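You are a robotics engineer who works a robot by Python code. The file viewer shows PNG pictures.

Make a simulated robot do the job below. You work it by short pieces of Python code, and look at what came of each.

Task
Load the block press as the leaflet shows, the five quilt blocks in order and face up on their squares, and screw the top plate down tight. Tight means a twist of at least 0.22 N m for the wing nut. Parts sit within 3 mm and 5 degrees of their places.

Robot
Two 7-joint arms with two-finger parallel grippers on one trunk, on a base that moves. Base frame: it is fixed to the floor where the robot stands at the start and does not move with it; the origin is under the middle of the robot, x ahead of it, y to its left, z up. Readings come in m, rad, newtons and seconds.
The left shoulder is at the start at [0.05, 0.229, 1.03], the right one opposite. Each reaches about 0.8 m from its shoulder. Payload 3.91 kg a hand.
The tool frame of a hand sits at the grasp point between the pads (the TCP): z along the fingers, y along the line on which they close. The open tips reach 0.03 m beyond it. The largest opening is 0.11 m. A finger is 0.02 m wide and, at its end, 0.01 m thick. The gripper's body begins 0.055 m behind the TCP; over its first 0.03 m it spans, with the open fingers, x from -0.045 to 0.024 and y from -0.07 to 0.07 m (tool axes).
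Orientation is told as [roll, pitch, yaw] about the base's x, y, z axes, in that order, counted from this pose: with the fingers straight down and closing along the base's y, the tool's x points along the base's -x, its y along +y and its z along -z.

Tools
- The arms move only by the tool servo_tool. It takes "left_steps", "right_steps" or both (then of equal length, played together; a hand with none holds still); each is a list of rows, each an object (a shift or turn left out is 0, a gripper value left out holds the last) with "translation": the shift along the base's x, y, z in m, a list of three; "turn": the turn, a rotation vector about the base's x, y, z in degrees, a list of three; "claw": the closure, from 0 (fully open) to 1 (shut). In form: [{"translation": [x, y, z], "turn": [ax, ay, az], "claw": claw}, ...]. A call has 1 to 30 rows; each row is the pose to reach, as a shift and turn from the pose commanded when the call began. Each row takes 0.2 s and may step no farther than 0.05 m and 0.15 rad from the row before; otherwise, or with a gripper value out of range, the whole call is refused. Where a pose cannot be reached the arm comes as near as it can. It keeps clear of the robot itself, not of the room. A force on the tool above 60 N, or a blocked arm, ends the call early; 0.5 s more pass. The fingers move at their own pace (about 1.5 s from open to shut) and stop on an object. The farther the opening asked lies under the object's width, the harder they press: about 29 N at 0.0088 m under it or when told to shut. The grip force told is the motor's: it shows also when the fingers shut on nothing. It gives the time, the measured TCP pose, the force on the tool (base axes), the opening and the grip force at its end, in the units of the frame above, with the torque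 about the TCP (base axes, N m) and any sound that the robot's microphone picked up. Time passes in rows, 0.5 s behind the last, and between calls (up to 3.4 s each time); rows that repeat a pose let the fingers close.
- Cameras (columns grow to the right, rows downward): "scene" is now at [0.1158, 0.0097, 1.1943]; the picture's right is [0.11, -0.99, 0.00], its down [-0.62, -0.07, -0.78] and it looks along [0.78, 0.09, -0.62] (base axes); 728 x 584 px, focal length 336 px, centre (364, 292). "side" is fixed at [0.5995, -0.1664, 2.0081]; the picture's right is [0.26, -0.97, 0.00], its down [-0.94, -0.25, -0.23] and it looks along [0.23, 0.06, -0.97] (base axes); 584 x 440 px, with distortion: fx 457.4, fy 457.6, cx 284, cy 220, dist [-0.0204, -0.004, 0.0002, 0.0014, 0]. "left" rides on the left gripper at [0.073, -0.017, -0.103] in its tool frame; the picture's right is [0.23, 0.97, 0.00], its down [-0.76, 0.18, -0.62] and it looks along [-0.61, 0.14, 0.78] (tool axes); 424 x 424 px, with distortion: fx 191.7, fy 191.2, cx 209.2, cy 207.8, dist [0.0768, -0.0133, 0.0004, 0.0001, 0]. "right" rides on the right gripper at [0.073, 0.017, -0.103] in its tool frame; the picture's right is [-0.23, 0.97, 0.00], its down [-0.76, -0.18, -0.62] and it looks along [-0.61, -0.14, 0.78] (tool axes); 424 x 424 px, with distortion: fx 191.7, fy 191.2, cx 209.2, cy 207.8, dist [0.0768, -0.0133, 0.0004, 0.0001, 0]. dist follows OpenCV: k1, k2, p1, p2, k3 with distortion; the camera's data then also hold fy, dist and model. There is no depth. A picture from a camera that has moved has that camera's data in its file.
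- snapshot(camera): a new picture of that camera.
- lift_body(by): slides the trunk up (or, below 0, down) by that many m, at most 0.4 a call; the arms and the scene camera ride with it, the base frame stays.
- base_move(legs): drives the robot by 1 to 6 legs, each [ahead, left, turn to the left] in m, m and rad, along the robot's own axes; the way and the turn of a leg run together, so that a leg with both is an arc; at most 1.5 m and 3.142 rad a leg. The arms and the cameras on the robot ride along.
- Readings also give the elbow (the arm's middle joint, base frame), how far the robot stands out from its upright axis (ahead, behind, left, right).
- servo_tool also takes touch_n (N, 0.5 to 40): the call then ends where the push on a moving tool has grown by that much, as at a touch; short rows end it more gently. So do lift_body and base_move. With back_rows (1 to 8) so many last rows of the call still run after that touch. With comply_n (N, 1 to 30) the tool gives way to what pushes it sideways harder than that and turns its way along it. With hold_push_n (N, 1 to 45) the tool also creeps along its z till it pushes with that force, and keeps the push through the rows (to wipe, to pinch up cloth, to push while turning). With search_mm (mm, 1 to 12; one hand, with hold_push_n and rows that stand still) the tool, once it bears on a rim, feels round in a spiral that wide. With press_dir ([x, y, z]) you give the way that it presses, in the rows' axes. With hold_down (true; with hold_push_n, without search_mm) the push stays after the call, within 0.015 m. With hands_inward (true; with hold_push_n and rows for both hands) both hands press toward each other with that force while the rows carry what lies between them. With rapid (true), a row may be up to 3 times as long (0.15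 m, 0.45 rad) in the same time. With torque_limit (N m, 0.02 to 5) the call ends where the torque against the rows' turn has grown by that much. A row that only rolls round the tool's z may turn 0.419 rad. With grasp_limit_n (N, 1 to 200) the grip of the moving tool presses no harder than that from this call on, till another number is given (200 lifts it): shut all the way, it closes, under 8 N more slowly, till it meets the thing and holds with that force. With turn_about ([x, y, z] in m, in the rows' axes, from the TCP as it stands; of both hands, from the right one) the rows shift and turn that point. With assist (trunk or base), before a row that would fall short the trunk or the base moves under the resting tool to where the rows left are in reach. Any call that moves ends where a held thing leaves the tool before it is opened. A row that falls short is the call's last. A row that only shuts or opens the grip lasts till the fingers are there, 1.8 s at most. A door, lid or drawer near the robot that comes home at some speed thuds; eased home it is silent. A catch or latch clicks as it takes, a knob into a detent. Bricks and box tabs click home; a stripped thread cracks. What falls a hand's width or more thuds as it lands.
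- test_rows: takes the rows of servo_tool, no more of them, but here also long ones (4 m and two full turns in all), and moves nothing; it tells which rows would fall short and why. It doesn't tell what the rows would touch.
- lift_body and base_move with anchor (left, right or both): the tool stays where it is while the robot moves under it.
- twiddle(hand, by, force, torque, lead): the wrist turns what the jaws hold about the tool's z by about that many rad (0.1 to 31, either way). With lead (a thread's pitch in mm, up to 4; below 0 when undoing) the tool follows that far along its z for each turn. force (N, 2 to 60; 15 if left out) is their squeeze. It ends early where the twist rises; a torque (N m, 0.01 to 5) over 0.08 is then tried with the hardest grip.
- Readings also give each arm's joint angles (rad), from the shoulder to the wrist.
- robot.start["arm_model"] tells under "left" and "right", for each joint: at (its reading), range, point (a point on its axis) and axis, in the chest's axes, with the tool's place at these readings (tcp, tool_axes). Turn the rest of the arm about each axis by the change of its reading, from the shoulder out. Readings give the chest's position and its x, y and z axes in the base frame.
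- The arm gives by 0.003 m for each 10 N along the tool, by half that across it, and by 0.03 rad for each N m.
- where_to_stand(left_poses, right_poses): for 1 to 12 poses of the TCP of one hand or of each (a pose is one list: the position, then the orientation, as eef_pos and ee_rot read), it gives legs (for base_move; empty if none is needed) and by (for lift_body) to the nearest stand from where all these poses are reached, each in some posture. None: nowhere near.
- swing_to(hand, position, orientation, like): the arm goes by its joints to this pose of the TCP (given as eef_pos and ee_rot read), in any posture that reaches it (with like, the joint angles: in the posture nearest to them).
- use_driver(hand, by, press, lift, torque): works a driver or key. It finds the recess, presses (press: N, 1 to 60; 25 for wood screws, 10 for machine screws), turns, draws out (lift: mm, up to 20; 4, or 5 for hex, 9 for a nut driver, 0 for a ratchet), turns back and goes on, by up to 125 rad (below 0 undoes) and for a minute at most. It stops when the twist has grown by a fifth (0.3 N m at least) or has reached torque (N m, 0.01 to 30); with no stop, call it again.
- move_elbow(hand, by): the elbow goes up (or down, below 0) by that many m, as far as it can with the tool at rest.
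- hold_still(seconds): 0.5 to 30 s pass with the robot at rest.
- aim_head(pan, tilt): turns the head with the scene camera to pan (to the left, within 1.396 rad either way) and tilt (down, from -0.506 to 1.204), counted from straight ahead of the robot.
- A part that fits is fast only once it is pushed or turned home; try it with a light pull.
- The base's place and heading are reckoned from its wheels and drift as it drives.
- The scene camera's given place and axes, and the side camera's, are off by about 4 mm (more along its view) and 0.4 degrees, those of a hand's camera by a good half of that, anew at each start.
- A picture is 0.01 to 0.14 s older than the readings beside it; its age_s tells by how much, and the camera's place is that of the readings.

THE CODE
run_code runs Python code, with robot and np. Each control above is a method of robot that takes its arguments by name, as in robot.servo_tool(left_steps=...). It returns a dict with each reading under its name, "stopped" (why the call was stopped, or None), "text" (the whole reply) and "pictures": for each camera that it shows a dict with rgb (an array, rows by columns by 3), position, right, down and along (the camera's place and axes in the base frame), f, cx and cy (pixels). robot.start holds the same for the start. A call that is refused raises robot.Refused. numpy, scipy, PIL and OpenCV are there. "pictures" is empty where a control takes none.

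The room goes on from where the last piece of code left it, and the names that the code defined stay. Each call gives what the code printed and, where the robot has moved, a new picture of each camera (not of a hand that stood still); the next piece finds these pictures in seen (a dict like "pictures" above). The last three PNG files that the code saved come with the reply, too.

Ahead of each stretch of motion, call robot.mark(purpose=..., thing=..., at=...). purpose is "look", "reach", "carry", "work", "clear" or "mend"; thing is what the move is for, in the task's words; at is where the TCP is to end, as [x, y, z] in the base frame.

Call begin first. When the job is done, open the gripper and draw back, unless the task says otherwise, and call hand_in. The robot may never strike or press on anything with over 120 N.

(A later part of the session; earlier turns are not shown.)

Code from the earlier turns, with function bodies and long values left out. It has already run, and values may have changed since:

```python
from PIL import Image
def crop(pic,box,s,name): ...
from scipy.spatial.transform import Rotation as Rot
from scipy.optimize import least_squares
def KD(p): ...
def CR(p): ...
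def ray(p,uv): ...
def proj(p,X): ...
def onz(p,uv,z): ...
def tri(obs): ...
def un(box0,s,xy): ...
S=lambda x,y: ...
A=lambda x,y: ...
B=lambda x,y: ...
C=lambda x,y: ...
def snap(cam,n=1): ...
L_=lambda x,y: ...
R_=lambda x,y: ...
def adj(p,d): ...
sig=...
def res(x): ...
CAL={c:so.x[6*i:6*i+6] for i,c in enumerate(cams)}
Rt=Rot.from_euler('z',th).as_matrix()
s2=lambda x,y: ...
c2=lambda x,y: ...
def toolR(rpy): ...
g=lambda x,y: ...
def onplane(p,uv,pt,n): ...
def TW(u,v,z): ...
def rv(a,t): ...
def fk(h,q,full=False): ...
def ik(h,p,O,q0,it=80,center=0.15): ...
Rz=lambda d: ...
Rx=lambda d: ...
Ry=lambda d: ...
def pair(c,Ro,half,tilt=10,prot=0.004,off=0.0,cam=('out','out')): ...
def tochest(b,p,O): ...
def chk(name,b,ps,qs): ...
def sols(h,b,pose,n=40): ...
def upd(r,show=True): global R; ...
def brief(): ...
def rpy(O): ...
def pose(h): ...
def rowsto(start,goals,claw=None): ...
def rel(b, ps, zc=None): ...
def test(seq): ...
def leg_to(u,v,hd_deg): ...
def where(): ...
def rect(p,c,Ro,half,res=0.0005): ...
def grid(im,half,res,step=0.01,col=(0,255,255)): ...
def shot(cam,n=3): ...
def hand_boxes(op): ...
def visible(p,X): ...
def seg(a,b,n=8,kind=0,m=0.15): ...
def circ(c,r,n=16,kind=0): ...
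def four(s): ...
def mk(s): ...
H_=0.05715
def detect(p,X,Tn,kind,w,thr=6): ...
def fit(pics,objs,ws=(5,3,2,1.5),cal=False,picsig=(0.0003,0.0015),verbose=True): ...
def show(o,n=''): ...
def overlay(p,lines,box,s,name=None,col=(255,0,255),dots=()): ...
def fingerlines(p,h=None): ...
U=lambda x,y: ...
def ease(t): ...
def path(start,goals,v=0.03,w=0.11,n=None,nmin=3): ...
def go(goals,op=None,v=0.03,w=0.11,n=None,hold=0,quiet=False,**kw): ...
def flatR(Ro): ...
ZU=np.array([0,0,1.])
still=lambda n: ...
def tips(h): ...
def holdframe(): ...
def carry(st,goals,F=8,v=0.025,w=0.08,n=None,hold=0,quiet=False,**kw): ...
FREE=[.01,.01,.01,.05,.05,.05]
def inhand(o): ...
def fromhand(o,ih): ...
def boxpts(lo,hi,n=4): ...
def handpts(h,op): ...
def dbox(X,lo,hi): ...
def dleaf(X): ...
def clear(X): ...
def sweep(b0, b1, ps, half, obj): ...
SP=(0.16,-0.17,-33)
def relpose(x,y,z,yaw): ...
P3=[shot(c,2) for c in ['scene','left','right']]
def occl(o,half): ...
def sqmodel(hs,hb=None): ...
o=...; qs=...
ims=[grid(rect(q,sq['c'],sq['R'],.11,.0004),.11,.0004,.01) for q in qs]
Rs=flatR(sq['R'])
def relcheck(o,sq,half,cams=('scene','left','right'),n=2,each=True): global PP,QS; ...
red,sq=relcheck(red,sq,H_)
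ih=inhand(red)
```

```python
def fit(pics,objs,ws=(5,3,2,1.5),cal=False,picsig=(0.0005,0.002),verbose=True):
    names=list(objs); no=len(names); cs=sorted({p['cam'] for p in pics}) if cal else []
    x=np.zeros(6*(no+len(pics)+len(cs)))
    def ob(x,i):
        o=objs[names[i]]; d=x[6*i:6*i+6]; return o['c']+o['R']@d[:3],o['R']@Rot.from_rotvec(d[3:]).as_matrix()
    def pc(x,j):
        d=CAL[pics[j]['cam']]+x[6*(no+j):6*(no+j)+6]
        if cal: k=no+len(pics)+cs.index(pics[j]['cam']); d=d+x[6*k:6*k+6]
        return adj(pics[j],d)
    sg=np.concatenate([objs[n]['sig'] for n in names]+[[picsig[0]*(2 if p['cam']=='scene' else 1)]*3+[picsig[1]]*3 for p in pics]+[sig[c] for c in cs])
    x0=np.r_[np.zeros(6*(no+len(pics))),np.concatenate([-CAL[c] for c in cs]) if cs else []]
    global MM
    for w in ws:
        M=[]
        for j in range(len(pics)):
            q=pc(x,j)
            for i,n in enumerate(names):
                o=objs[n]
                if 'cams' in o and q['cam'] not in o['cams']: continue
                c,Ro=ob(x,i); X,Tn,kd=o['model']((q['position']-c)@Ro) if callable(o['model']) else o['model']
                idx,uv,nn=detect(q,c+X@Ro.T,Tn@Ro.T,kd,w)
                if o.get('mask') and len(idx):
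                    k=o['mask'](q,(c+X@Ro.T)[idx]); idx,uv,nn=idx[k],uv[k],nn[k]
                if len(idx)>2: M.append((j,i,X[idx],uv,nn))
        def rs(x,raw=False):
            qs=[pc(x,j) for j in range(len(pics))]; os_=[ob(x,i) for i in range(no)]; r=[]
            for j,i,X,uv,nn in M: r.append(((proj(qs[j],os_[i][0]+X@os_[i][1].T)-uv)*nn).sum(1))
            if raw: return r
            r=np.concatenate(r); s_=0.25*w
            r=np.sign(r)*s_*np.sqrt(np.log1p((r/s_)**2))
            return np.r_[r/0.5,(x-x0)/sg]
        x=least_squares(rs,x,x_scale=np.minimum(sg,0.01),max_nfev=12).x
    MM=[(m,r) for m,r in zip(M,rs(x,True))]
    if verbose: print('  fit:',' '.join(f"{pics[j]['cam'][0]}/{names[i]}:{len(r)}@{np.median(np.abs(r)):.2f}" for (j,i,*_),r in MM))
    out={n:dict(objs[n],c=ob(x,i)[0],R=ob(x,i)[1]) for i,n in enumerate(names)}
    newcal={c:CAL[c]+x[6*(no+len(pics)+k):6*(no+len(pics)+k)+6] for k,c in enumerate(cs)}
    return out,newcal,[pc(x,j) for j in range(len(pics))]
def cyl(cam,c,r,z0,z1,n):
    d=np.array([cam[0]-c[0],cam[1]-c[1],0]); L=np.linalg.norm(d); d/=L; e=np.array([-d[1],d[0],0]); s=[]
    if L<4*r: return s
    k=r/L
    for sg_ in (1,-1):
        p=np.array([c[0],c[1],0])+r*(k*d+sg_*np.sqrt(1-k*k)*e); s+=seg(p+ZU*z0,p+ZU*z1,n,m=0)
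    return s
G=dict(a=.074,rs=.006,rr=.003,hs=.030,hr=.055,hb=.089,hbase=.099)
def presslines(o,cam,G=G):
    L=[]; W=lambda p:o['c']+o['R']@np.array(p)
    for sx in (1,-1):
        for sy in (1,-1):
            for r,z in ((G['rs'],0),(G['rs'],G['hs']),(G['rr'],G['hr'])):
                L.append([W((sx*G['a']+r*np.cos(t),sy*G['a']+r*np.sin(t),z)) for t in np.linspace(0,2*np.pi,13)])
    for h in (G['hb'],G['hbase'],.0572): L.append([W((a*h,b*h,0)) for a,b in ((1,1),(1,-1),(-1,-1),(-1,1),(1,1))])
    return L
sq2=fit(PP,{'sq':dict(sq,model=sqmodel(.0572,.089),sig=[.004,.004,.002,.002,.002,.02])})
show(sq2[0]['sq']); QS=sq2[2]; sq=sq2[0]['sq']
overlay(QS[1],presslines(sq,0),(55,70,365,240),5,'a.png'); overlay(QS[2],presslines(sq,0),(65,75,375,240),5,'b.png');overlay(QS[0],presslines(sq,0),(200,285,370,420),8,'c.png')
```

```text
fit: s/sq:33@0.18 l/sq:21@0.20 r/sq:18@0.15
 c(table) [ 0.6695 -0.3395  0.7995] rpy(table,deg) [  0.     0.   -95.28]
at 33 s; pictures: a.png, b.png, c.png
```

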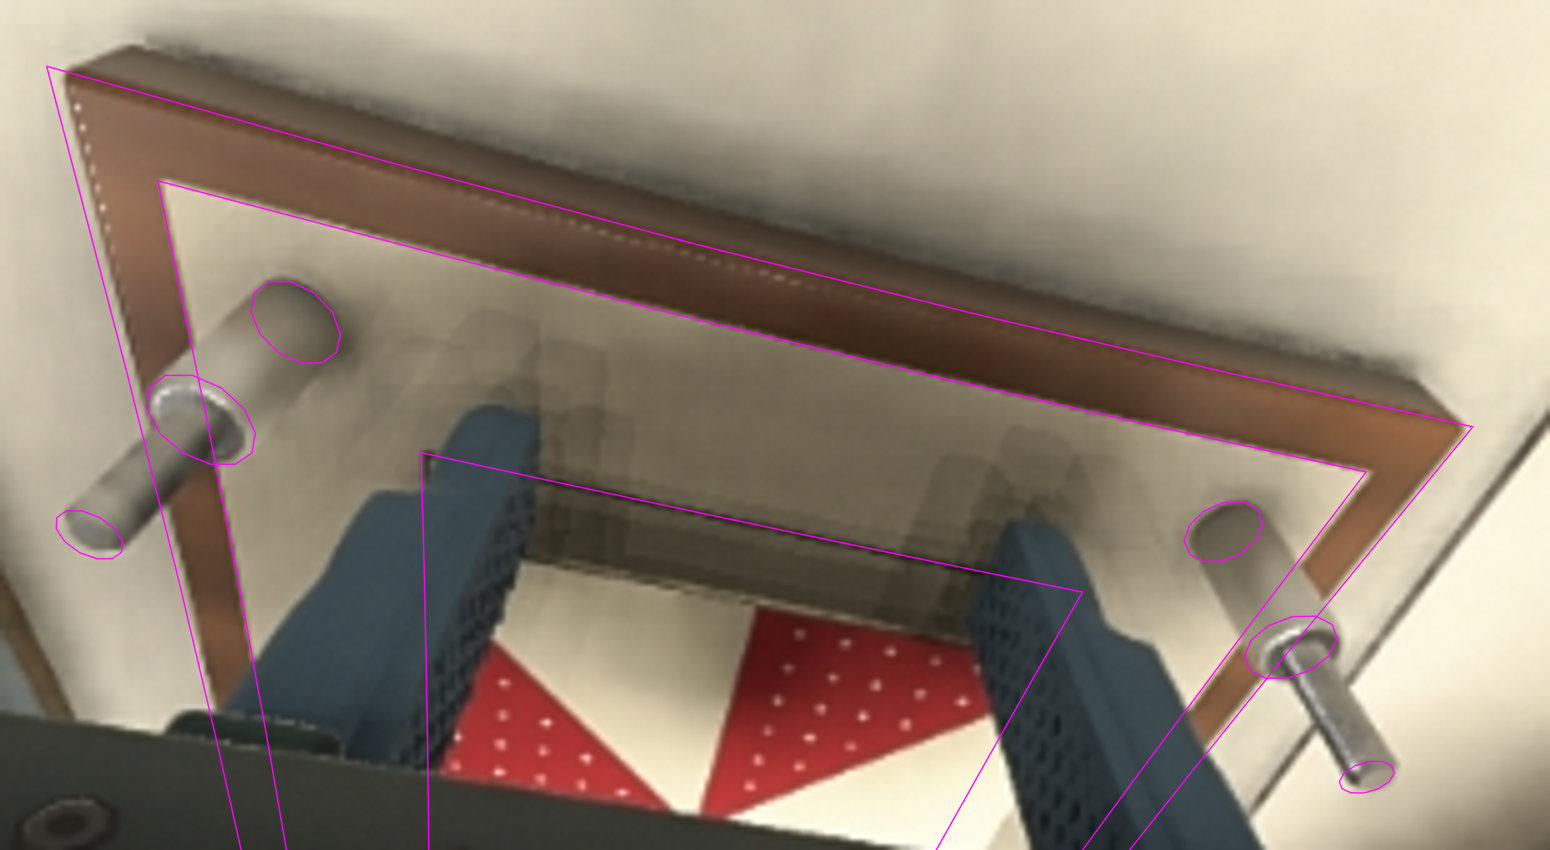

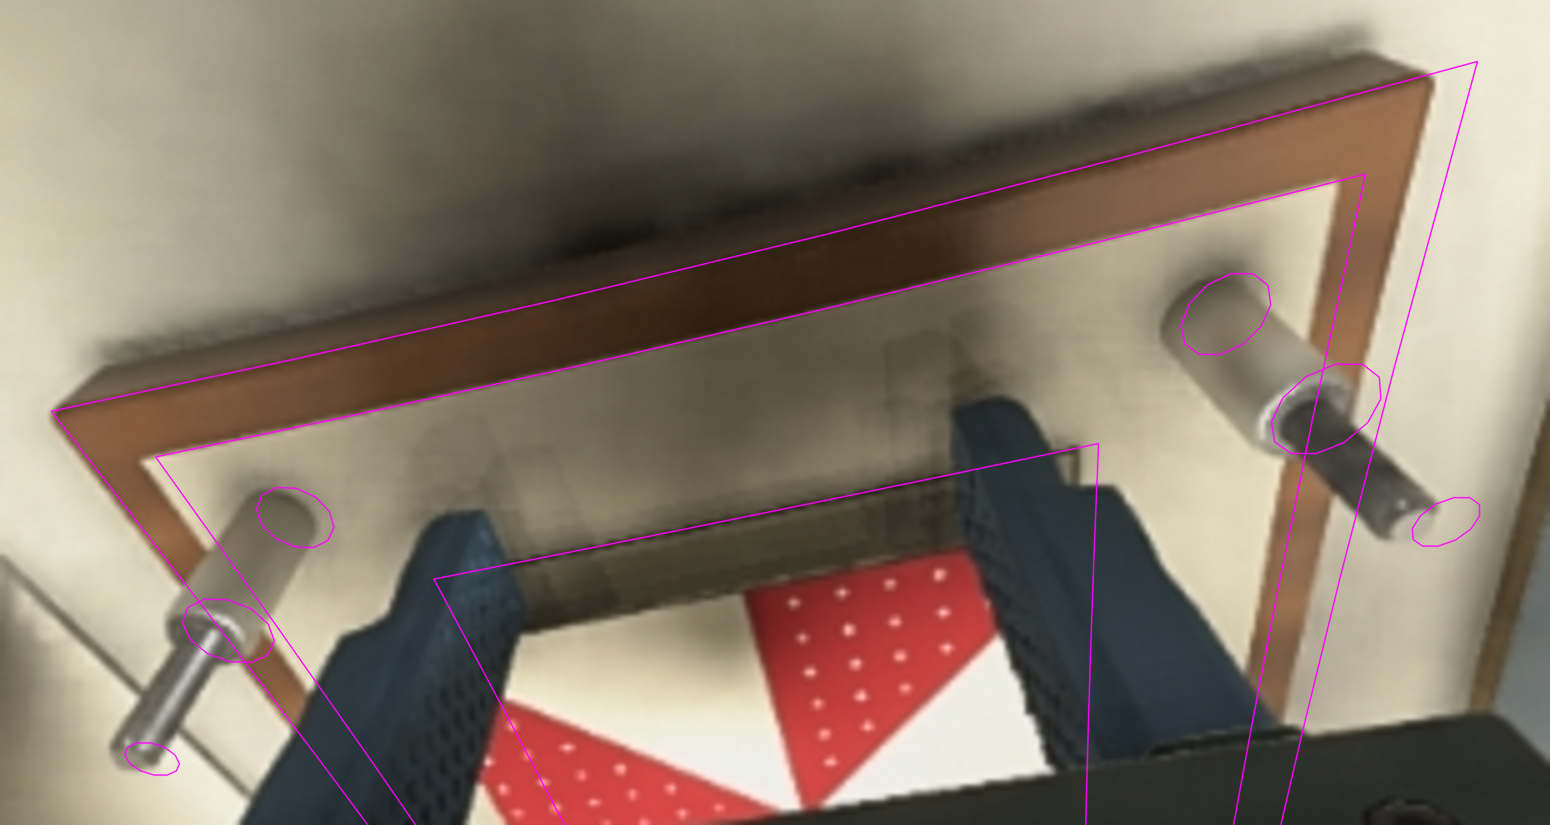

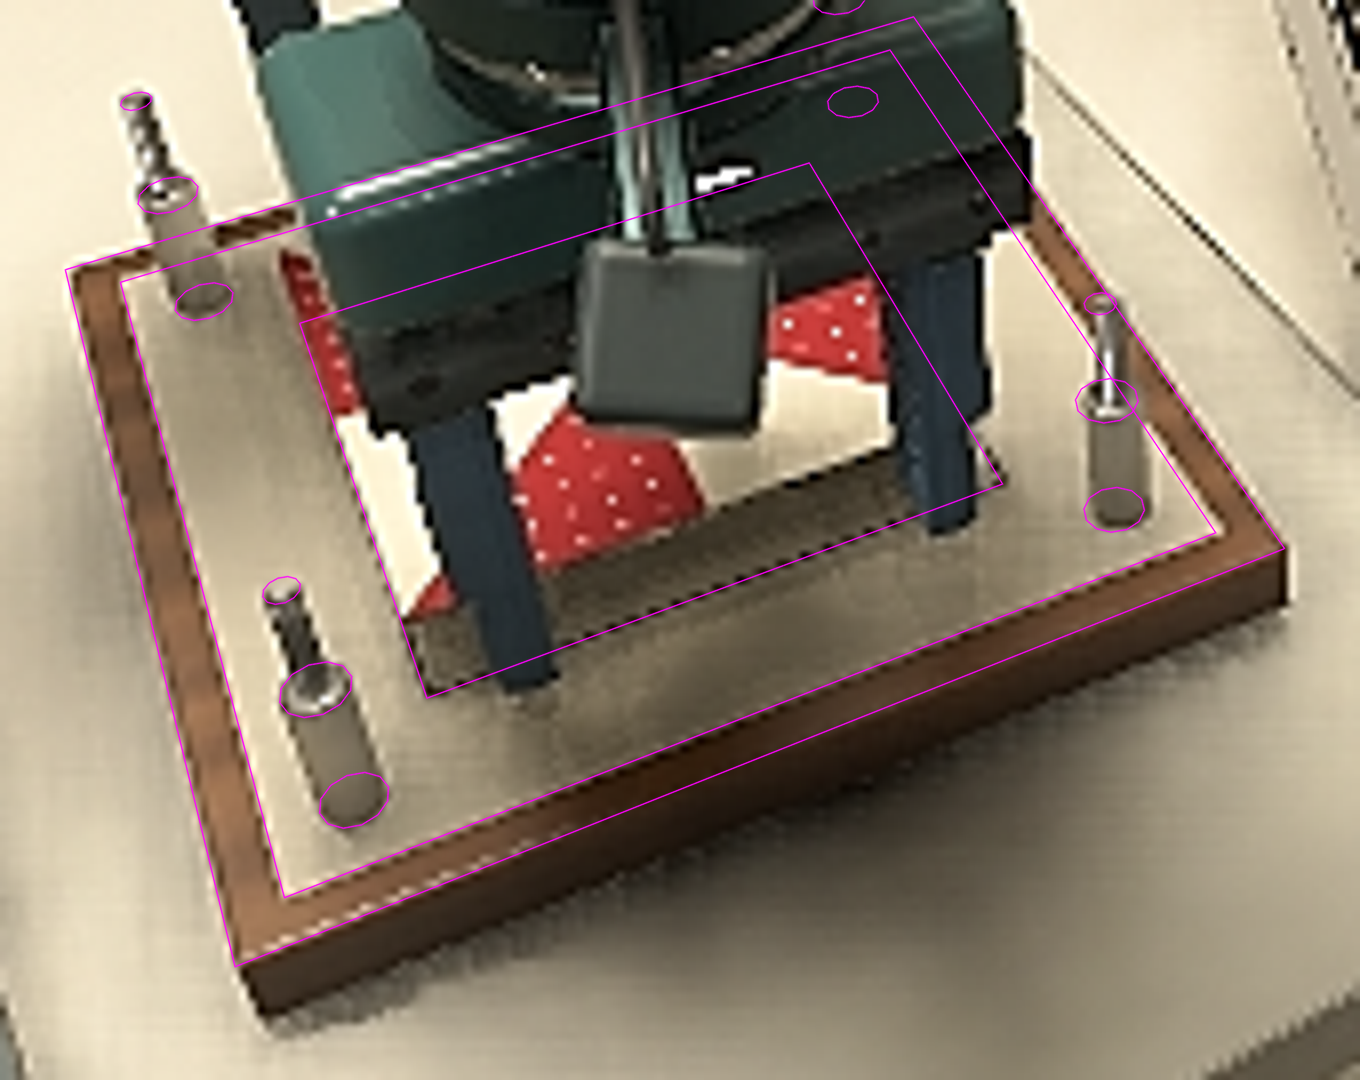

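```python
def pressmodel(zt=0.0,square=True,edge=True):
    # origin: middle of the bottom sheet; zt: height of the present top face
    def m(cam):
        s=[]
        if square: s+=four(seg((.0572,-.0572,zt),(.0572,.0572,zt),14,kind=1,m=.04))
        if edge and zt==0: s+=four(seg((.089,-.089),(.089,.089),20,m=.03))
        for sx in (1,-1):
            for sy in (1,-1):
                c=(sx*.074,sy*.074)
                if zt<0.02: s+=cyl(cam,c,.006,zt+.004,.026,5)
                s+=cyl(cam,c,.003,.037,.052,5)
        return mk(s)
    return m
def dd(a,b): return ((a['c']-b['c'])@b['R']*1000).round(1),np.round(Rot.from_matrix(b['R'].T@a['R']).as_euler('xyz',degrees=True),2)
def relfit(PP,o,sq,half,ws=(5,3,2,1.5),each=True):
    global QS
    s=dict(sq,mask=occl(o,half),sig=[.004,.004,.0015,.002,.002,.02])
    out,_,QS=fit(PP,{'o':o,'sq':s},ws=ws,picsig=(.001,.003)); show(out['o'],'held'); show(out['sq'],'press')
    print('  held in press frame',*dd(out['o'],out['sq']))
    if each:
        for p,q in zip(PP,QS):
            # start from this picture's own pose
            p0=adj(p,CAL[p['cam']]); Tm=CR(p0)@CR(q).T
            oo={k:dict(out[k],c=p0['position']+Tm@(out[k]['c']-q['position']),R=Tm@out[k]['R'],sig=[.003,.003,.0003,.002,.002,.02]) for k in out}
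            e,_,_=fit([p],oo,ws=(2.5,1.5),verbose=False); print('    ',p['cam'],*dd(e['o'],e['sq']),'cam shift',((q['position']-p0['position'])@Rt*1000).round(1))
    return out['o'],out['sq']
sq=dict(sq,model=pressmodel())
red,sq=relfit(PP,dict(red,sig=FREE),sq,H_); ih=inhand(red)
```

```text
fit: s/o:15@0.14 s/sq:109@0.11 l/o:13@0.16 l/sq:78@0.15 r/o:21@0.09 r/sq:77@0.17
held c(table) [ 0.6688 -0.3396  0.8209] rpy(table,deg) [ -0.1    0.08 -95.02]
press c(table) [ 0.6692 -0.3409  0.8001] rpy(table,deg) [  0.01  -0.01 -95.29]
  held in press frame [-1.3 -0.5 20.7] [-0.11  0.1   0.27]
     scene [-1.2 -0.3 20.7] [-0.11  0.12  0.06] cam shift [ 3.4 -2.1 -3.2]
     left [-1.8 -0.5 20.7] [-0.1   0.08 -0.21] cam shift [-1.5 -0.6 -0.1]
     right [-1.1 -0.6 20.8] [-0.13  0.09  0.14] cam shift [0.7 1.2 0.6]
   in hand: mm [-0.2 -1.5  7.8] deg [ 0.46 -0.37 -0.73]
at 33 s; pictures: none, as the robot has not moved
```

```python
try:
    carry((red['c'],red['R']),[(sq['c']+ZU*.013,sq['R']),(sq['c']+ZU*.006,sq['R'])],v=0.003,touch_n=3)
except robot.Refused as e: print(e)
PP=[shot(c,2) for c in ('scene','left','right')]
red,sq=relfit(PP,dict(fromhand(red,ih),sig=FREE),sq,H_); ih=inhand(red); print(tips('left')@Rt,tips('right')@Rt)
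```

```text
t 35.1 stopped stopped in row 7 (left hand): the force on the tool changed by as much as was asked; the commanded pose now lies on the row's line, as far along as the tool got base [0.1985, -0.1258, -0.31] chest z 1.0344
  left [ 0.8031 -0.1422  0.8315] [-0.006 -0.067 -2.969] F [0.6, -0.4, -0.8] T [-0.01, -0.06, -0.03] op 0.0703 0.0 
      q [1.567, 0.424, -1.613, 1.061, 1.648, -1.566, -2.021] elb [0.6232, 0.0903, 1.0294]
  right [ 0.6693 -0.1657  0.8303] [ 0.002 -0.044  0.172] F [-0.4, -0.8, 0.0] T [-0.01, 0.05, 0.06] op 0.0702 0.0 
      q [1.702, -0.105, -1.796, 1.22, 1.747, -1.363, 0.813] elb [0.4786, -0.4029, 1.0696]
  extra: []
  fit: s/o:10@0.09 s/sq:101@0.07 l/o:15@0.17 l/sq:75@0.15 r/o:21@0.09 r/sq:79@0.21
held c(table) [ 0.6683 -0.3393  0.8077] rpy(table,deg) [  0.71  -0.77 -95.2 ]
press c(table) [ 0.6685 -0.3401  0.8008] rpy(table,deg) [  0.02  -0.04 -95.34]
  held in press frame [-0.8 -0.3  6.9] [ 0.7  -0.73  0.14]
     scene [-0.4 -0.1  6.9] [ 0.71 -0.73 -0.32] cam shift [ 2.7 -1.  -2.6]
     left [-1.2 -0.2  6.9] [ 0.73 -0.74 -0.29] cam shift [-1.1 -0.6 -0. ]
     right [-0.6 -0.3  6.9] [ 0.68 -0.72 -0.06] cam shift [0.5 0.7 0.4]
   in hand: mm [-1.8 -1.6  6.2] deg [-0.03 -1.   -0.05]
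[ 0.7259 -0.3463  0.8022] [ 0.6138 -0.3362  0.8008]
at 35 s; pictures: scene, right, left, side
```

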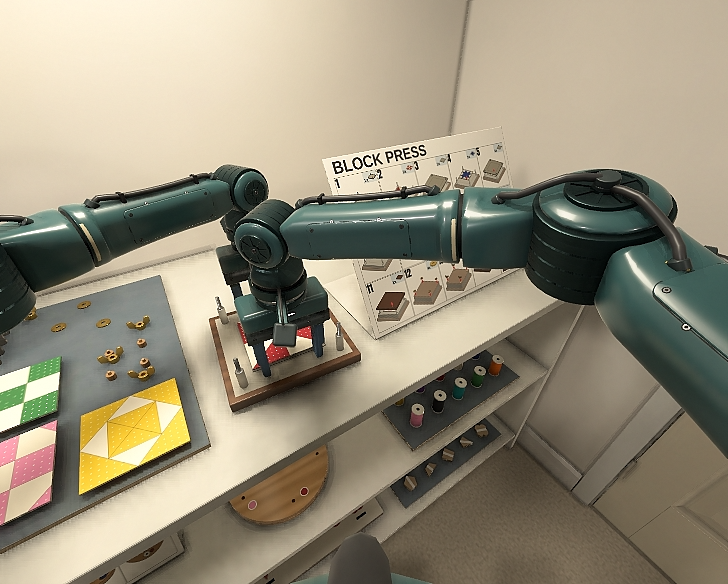

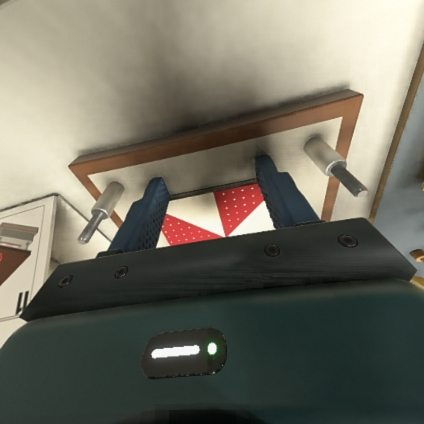

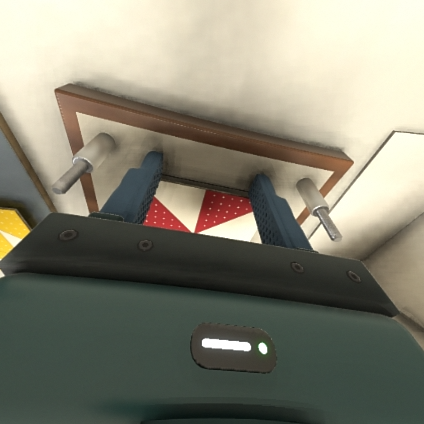

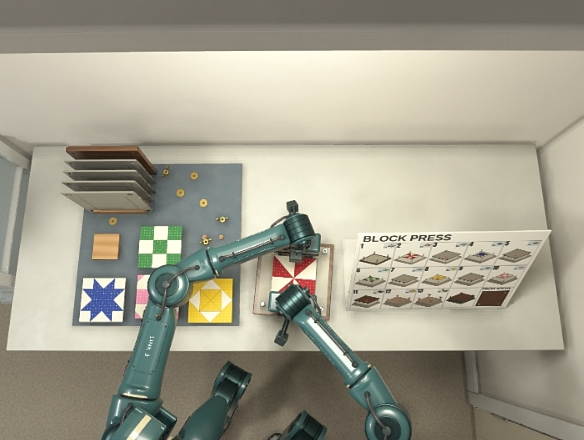

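```python
def part(Ro,steps):
    # steps: list of (apart, along normal)
    gs=[]
    for a,up in steps: gs.append({h:(pose(h)[0]+Ro[:,1]*s*a+Ro[:,2]*up,pose(h)[1]) for h,s in (('left',1),('right',-1))})
    return gs
robot.mark(purpose='clear',thing='red pinwheel quilt block',at=list(pose('left')[0]+ZU*.08))
go(part(sq['R'],[(.004,.0007)]),n=3)
go(part(sq['R'],[(.002,.02),(.012,.085)]),v=0.025)
def placed(o,sq,zt):
    PP_=[shot(c,2) for c in ('scene','left','right')]
    o=dict(o,c=sq['c']+ZU*zt,R=sq['R'],sig=[.003,.003,.001,.002,.002,.03])
    def m(q,X): return np.abs(((X-sq['c'])@sq['R'])[:,:2]).max(1)>0.065
    out,_,Q_=fit(PP_,{'o':o,'sq':dict(sq,mask=m,sig=[.004,.004,.0015,.002,.002,.02])},picsig=(.001,.003)); print('  placed',*dd(out['o'],out['sq'])); show(out['sq'])
    Image.fromarray(np.hstack([rect(q,out['sq']['c']+ZU*zt,out['sq']['R'],.1,.0004) for q in Q_])).save('a.png')
    return out['o'],out['sq']
red,sq=placed(red,sq,0.003)
```

```text
t 36.1 stopped None base [0.1985, -0.1258, -0.31] chest z 1.0344
  left [ 0.8065 -0.1415  0.8313] [-0.005 -0.069 -2.973] F [0.3, -0.4, -1.1] T [-0.05, -0.01, 0.01] op 0.0703 0.1 
      q [1.567, 0.415, -1.611, 1.037, 1.649, -1.569, -2.035] elb [0.6238, 0.0892, 1.0318]
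  right [ 0.6645 -0.1667  0.8312] [ 0.001 -0.046  0.169] F [-1.1, 0.6, -0.3] T [-0.03, 0.04, -0.03] op 0.0702 0.2 
      q [1.707, -0.094, -1.796, 1.248, 1.744, -1.36, 0.831] elb [0.4756, -0.4051, 1.0693]
  extra: []
   miss left [-0.5  0.2 -0.9] [-0.05  0.12 -0.23]
   miss right [-0.9 -0.1  0.2] [-0.07 -0.11 -0.17]
t 37.6 stopped None base [0.1985, -0.1258, -0.31] chest z 1.0318
  left [ 0.8185 -0.138   0.9151] [-0.005 -0.069 -2.971] F [0.5, -0.3, -0.2] T [-0.04, -0.01, -0.01] op 0.0703 0.0 
      q [1.689, 0.375, -1.545, 0.923, 1.677, -1.731, -2.094] elb [0.6243, 0.0762, 1.0686]
  right [ 0.6529 -0.1689  0.9155] [ 0.001 -0.046  0.169] F [0.4, -0.9, 0.8] T [0.01, -0.02, -0.01] op 0.0702 0.0 
      q [1.847, -0.058, -1.691, 1.286, 1.84, -1.491, 0.838] elb [0.4659, -0.4138, 1.112]
  extra: []
   miss left [ 0.6  1.3 -1.2] [0.   0.   0.11]
   miss right [ 0.2 -0.3 -0.7] [0. 0. 0.]
  fit: s/o:64@0.07 s/sq:120@0.08 l/o:66@0.04 l/sq:67@0.11 r/o:68@0.04 r/sq:70@0.13
  placed [-0.6 -0.4  2.8] [-0.03 -0.03  0.04]
 c(table) [ 0.6684 -0.3401  0.8013] rpy(table,deg) [  0.04  -0.   -95.33]
at 38 s; pictures: scene, right, left, side, a.png
```

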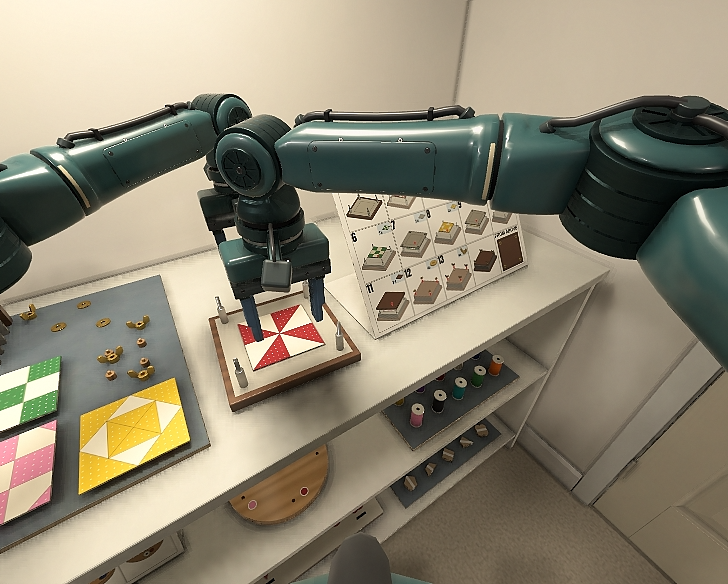

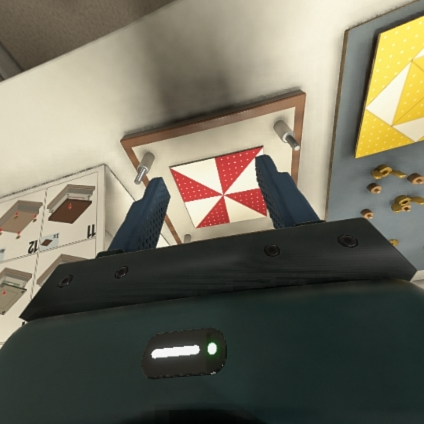

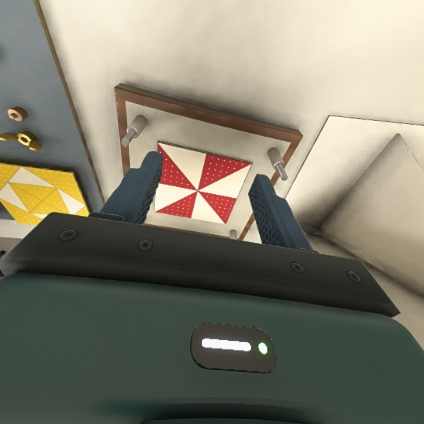

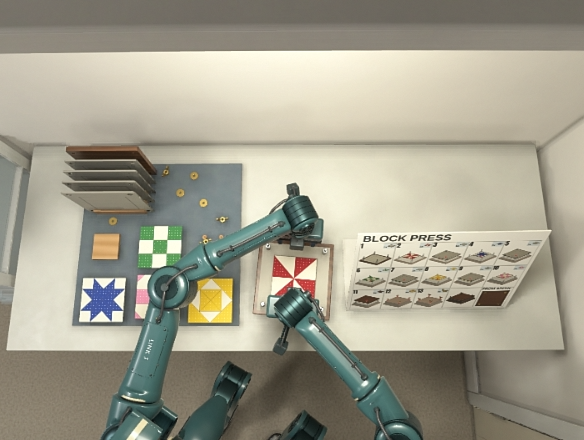

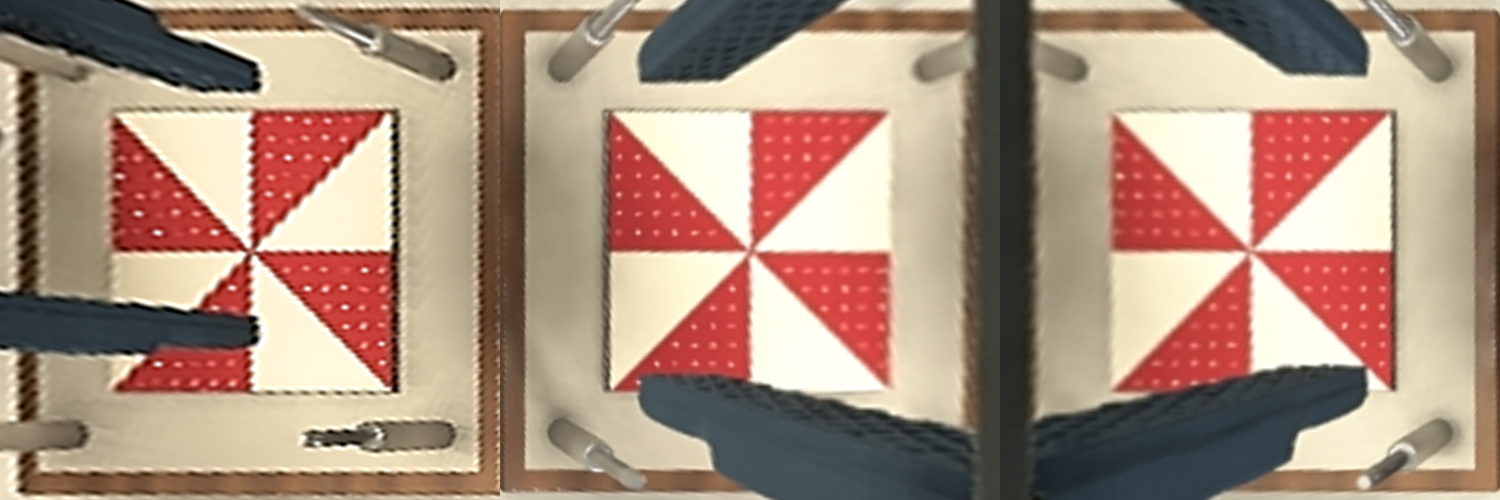

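```python
LOG={'red':dd(red,sq)}
def travel(half,z=.915): 
    c,Ro=relpose(.48,.11,z,-30); return pair(c,Ro,half,tilt=4,prot=.006)
robot.mark(purpose='reach',thing='first board in the rack',at=list(TW(.83,.23,.887)))
go([travel(.095)],v=0.03,w=0.1,quiet=True)
upd(robot.base_move(legs=[leg_to(0.18,0.131,0)]),False); where()
RB=Rt@Ry(-90)
g1=pair(TW(.77,.131,.93),Rt@Ry(-75),.099,tilt=4,prot=.006)
test([g1,pair(TW(.857,.131,.887),RB,.089,tilt=4,prot=.006)])
go([g1],v=0.03,w=0.11)
```

```text
miss left [ 0.1 -1.4  1.6] [-0.18 -0.27 -0.02]
   miss right [ 0.2 -0.6  0.3] [ 0.   -0.01  0.22]
stand (table frame) [0.1786 0.132 ] -0.7426225202965467
every row is in reach
t 46.7 stopped None base [0.1377, 0.1745, 0.252] chest z 1.0356
  left [0.658  0.4294 0.9352] [ 1.309 -0.02  -1.369] F [-0.1, 0.2, -0.3] T [0.01, 0.0, -0.01] op 0.0703 0.1 
      q [1.449, 0.7, -1.602, 2.042, 0.124, -1.292, 0.002] elb [0.3281, 0.6525, 1.0047]
  right [0.7153 0.2156 0.9357] [-1.313 -0.017  1.907] F [0.1, -0.6, -0.4] T [-0.02, 0.02, -0.01] op 0.0702 0.1 
      q [1.874, 0.579, -2.096, 2.021, 0.208, -1.189, 0.38] elb [0.5327, -0.1185, 1.1054]
  extra: []
   miss left [-0.1  0.5 -0.8] [-0.11  0.04  0.24]
   miss right [-0.8  0.4 -0.3] [-0.05 -0.2   0.21]
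at 47 s; pictures: scene, right, left, side
```

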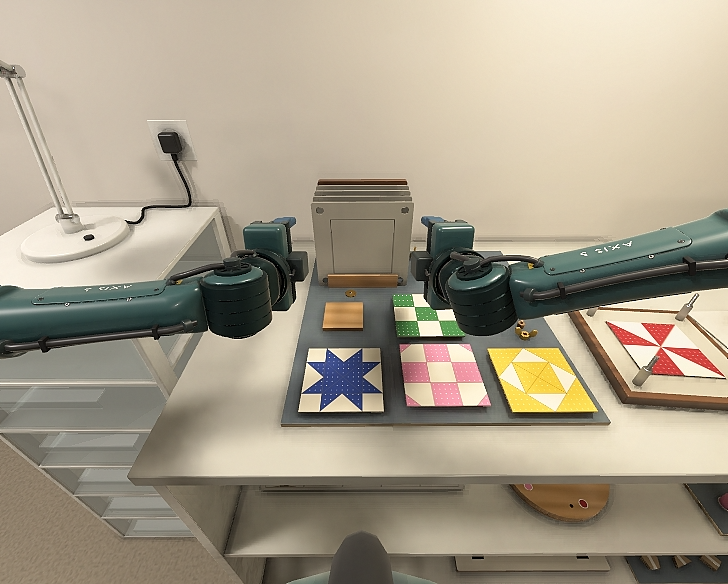

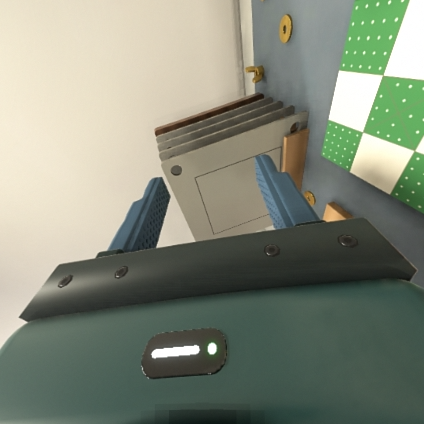

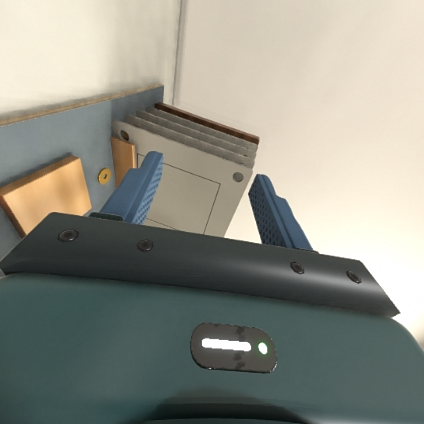

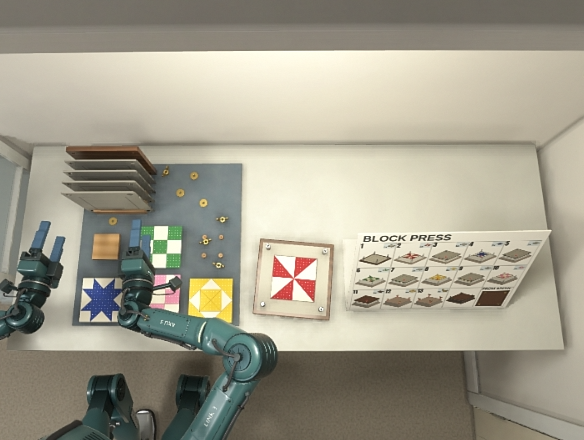

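```python
BM=mk(four(seg((.0572,-.0572),(.0572,.0572),14,kind=1,m=.04)+circ((.074,.074),.0065,12)))
PP=[shot(c,3) for c in ('scene','left','right')]
bd=dict(model=BM,c=TW(.858,.132,.875),R=RB,sig=[.005,.02,.02,.05,.08,.02],mask=lambda q,X:X[:,2]>.822)
o,_,QS=fit(PP,{'o':bd},ws=(8,5,3,2,1.5),picsig=(.001,.003)); bd=o['o']; print(bd['c']@Rt,np.round(Rot.from_matrix(RB.T@bd['R']).as_euler('xyz',degrees=True),2))
def boardlines(o,t=0.003):
    W=lambda p:o['c']+o['R']@np.array(p); L=[]
    for h,z in ((.089,0),(.089,-t),(.0572,0)): L.append([W((a*h,b*h,z)) for a,b in ((1,1),(1,-1),(-1,-1),(-1,1),(1,1))])
    for sx in (1,-1):
        for sy in (1,-1): L.append([W((sx*.074+.0065*np.cos(t_),sy*.074+.0065*np.sin(t_),0)) for t_ in np.linspace(0,2*np.pi,13)])
    return L
overlay(QS[1],boardlines(bd),(95,90,275,245),7,'a.png'); overlay(QS[2],boardlines(bd),(140,80,320,245),7,'b.png')
X=onplane(QS[0],(219,205),TW(1.045,0,0),Rt[:,0])@Rt; print('drawer back corner',X,'front',onz(QS[0],(127,318),X[2])@Rt,'lamp base',onz(QS[0],(130,230),X[2])@Rt)
```

```text
fit: s/o:66@0.15 l/o:30@0.25 r/o:34@0.11
[0.8527 0.1249 0.8785] [-0.78  0.41 -0.02]
drawer back corner [1.045  0.4528 0.884 ] front [0.6539 0.454  0.884 ] lamp base [0.9223 0.5916 0.884 ]
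at 47 s; pictures: a.png, b.png
```

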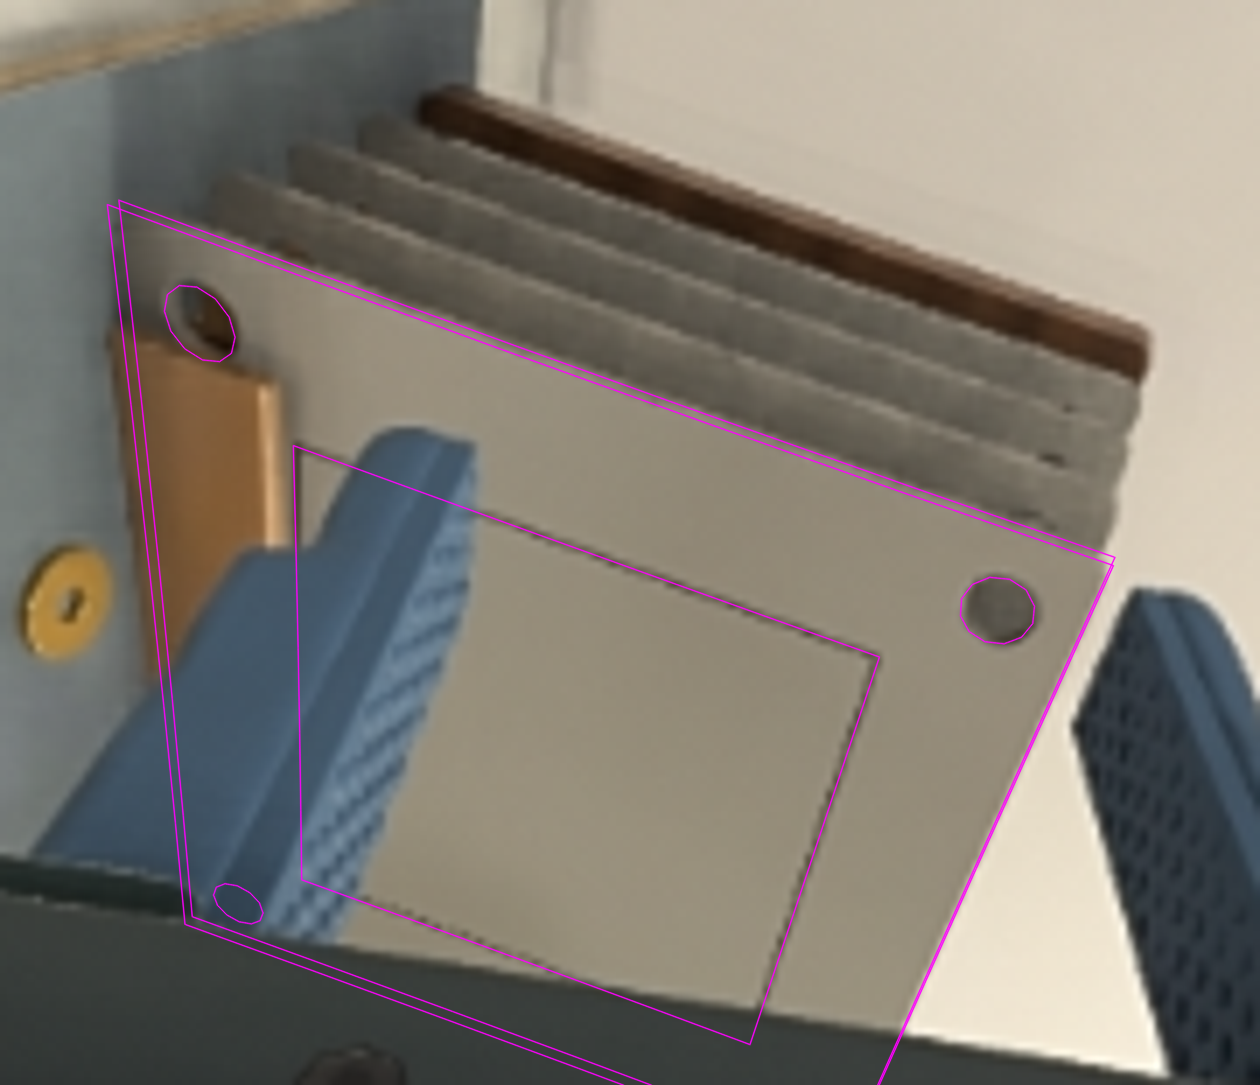

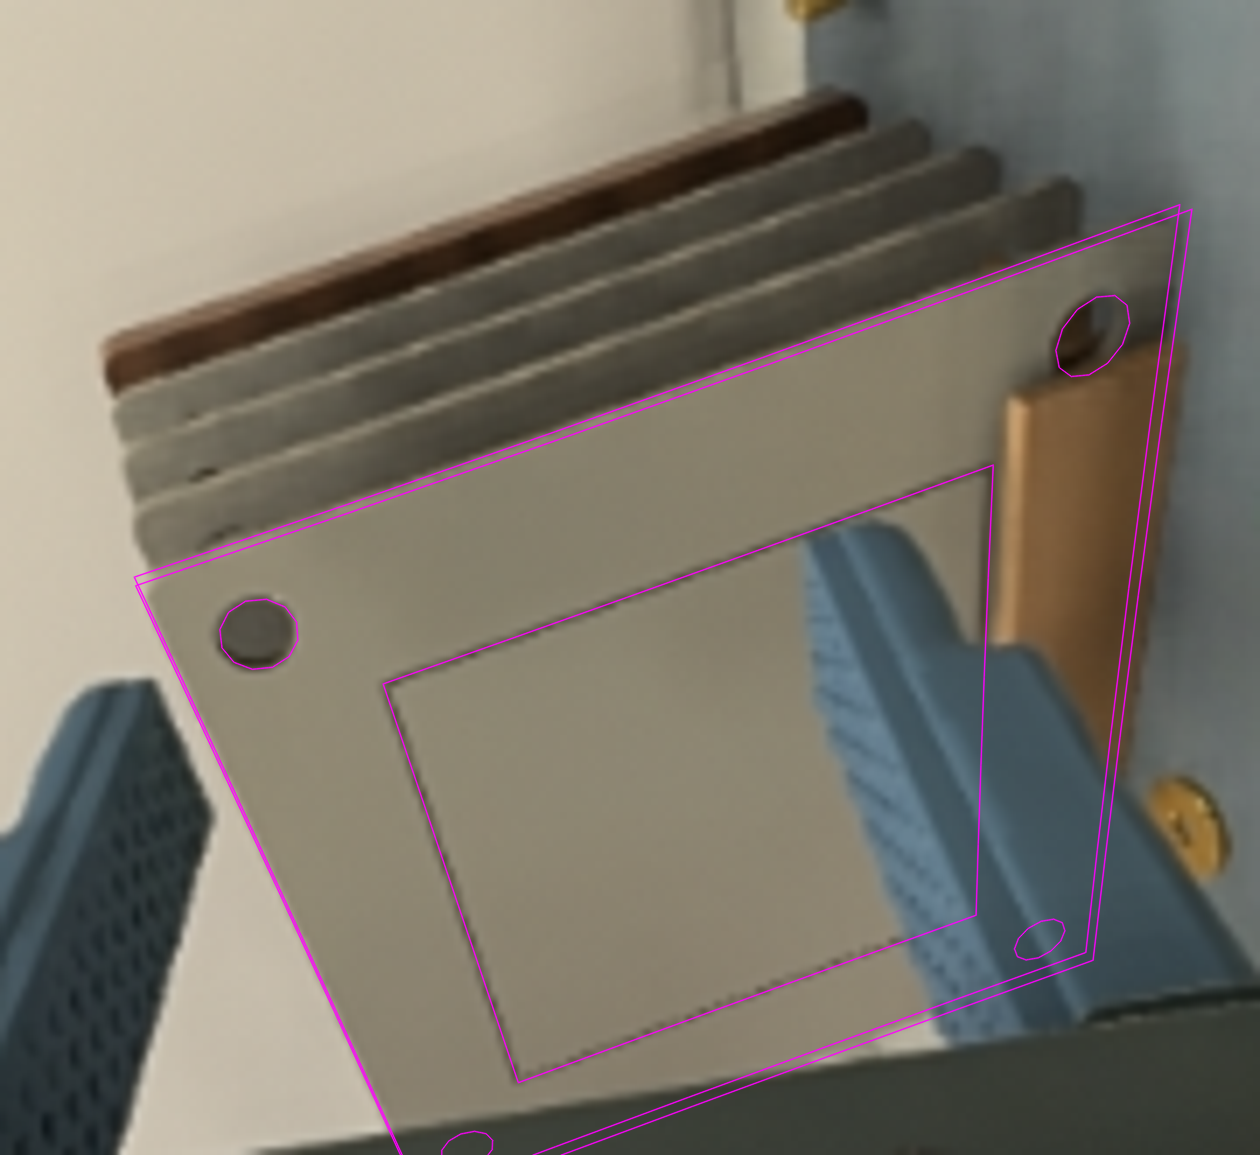

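```python
def approach_board(bd,prot=.006):
    n=bd['R'][:,2]
    go([pair(bd['c']+n*.035+ZU*.004,bd['R'],.089+.007,tilt=4,prot=prot,off=.008),pair(bd['c']+n*.012,bd['R'],.089+.005,tilt=4,prot=prot,off=.008),pair(bd['c'],bd['R'],.089+.004,tilt=4,prot=prot,off=.008)],v=0.014,w=0.06)
approach_board(bd)
PP=[shot(c,2) for c in ('scene','left','right')]
o,_,QS=fit(PP,{'o':dict(bd,sig=[.003,.004,.004,.02,.02,.01])},picsig=(.001,.003)); bd=o['o']; print(bd['c']@Rt); ih=inhand(bd)
print([((tips(h)-bd['c'])@bd['R']*1000).round(1) for h in ('left','right')])
```

```text
t 49.3 stopped None base [0.1377, 0.1745, 0.252] chest z 1.0356
  left [0.741  0.4387 0.8896] [ 1.566  0.002 -1.395] F [-0.2, 0.4, -1.1] T [0.01, -0.02, -0.01] op 0.0703 0.0 
      q [1.293, 0.546, -1.66, 1.62, -0.375, -1.052, 0.246] elb [0.3511, 0.6145, 0.9583]
  right [0.794  0.2368 0.8862] [-1.559 -0.003  1.891] F [0.0, 0.3, 0.7] T [0.0, -0.02, 0.01] op 0.0702 0.1 
      q [1.632, 0.431, -2.138, 1.607, -0.218, -1.145, 0.6] elb [0.5494, -0.0733, 1.0427]
  extra: []
   miss left [-0.9 -0.5  2.9] [ 0.12 -0.15 -0.33]
   miss right [ 0.2  0.  -0.4] [ 0.12  0.27 -0.05]
  fit: s/o:66@0.10 l/o:11@0.17 r/o:12@0.03
[0.8549 0.1254 0.8783]
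   in hand: mm [-9.4  0.7  3.4] deg [-0.44 -0.59  1.01]
[array([11. , 91.4, -2.8]), array([  7.7, -93.1,  -4.2])]
at 49 s; pictures: scene, right, left, side
```

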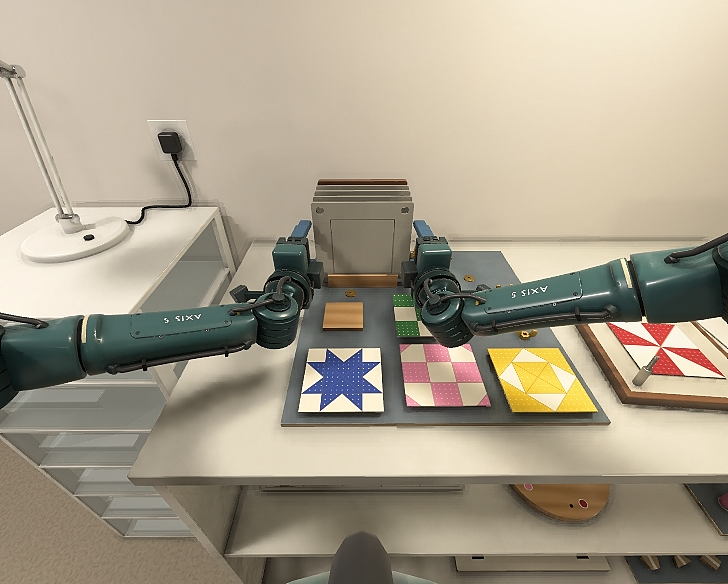

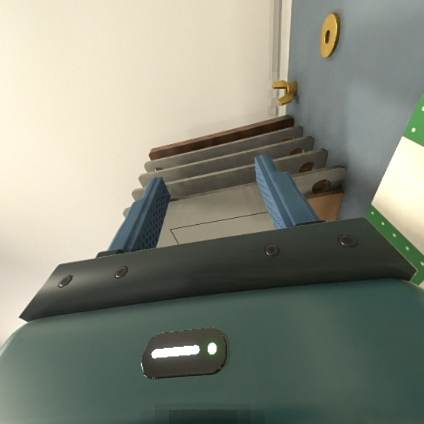

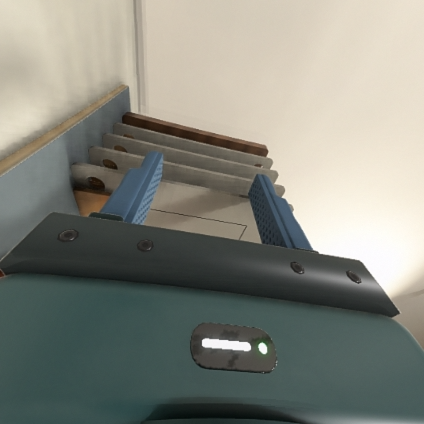

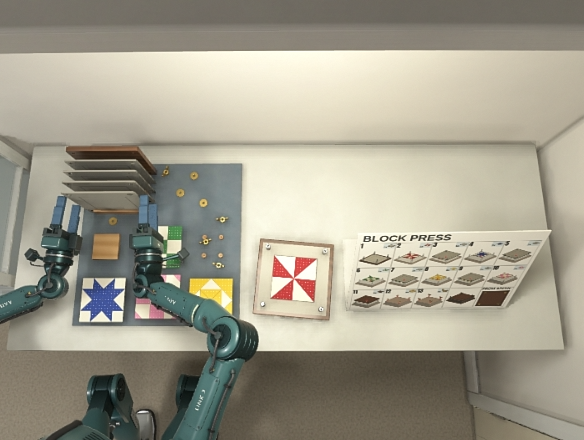

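```python
overlay(QS[1],boardlines(bd,.002)+fingerlines(QS[1]),(65,125,305,255),6,'a.png'); overlay(QS[2],boardlines(bd,.002)+fingerlines(QS[2]),(115,125,355,255),6,'b.png')
```

```text
at 49 s; pictures: a.png, b.png
```

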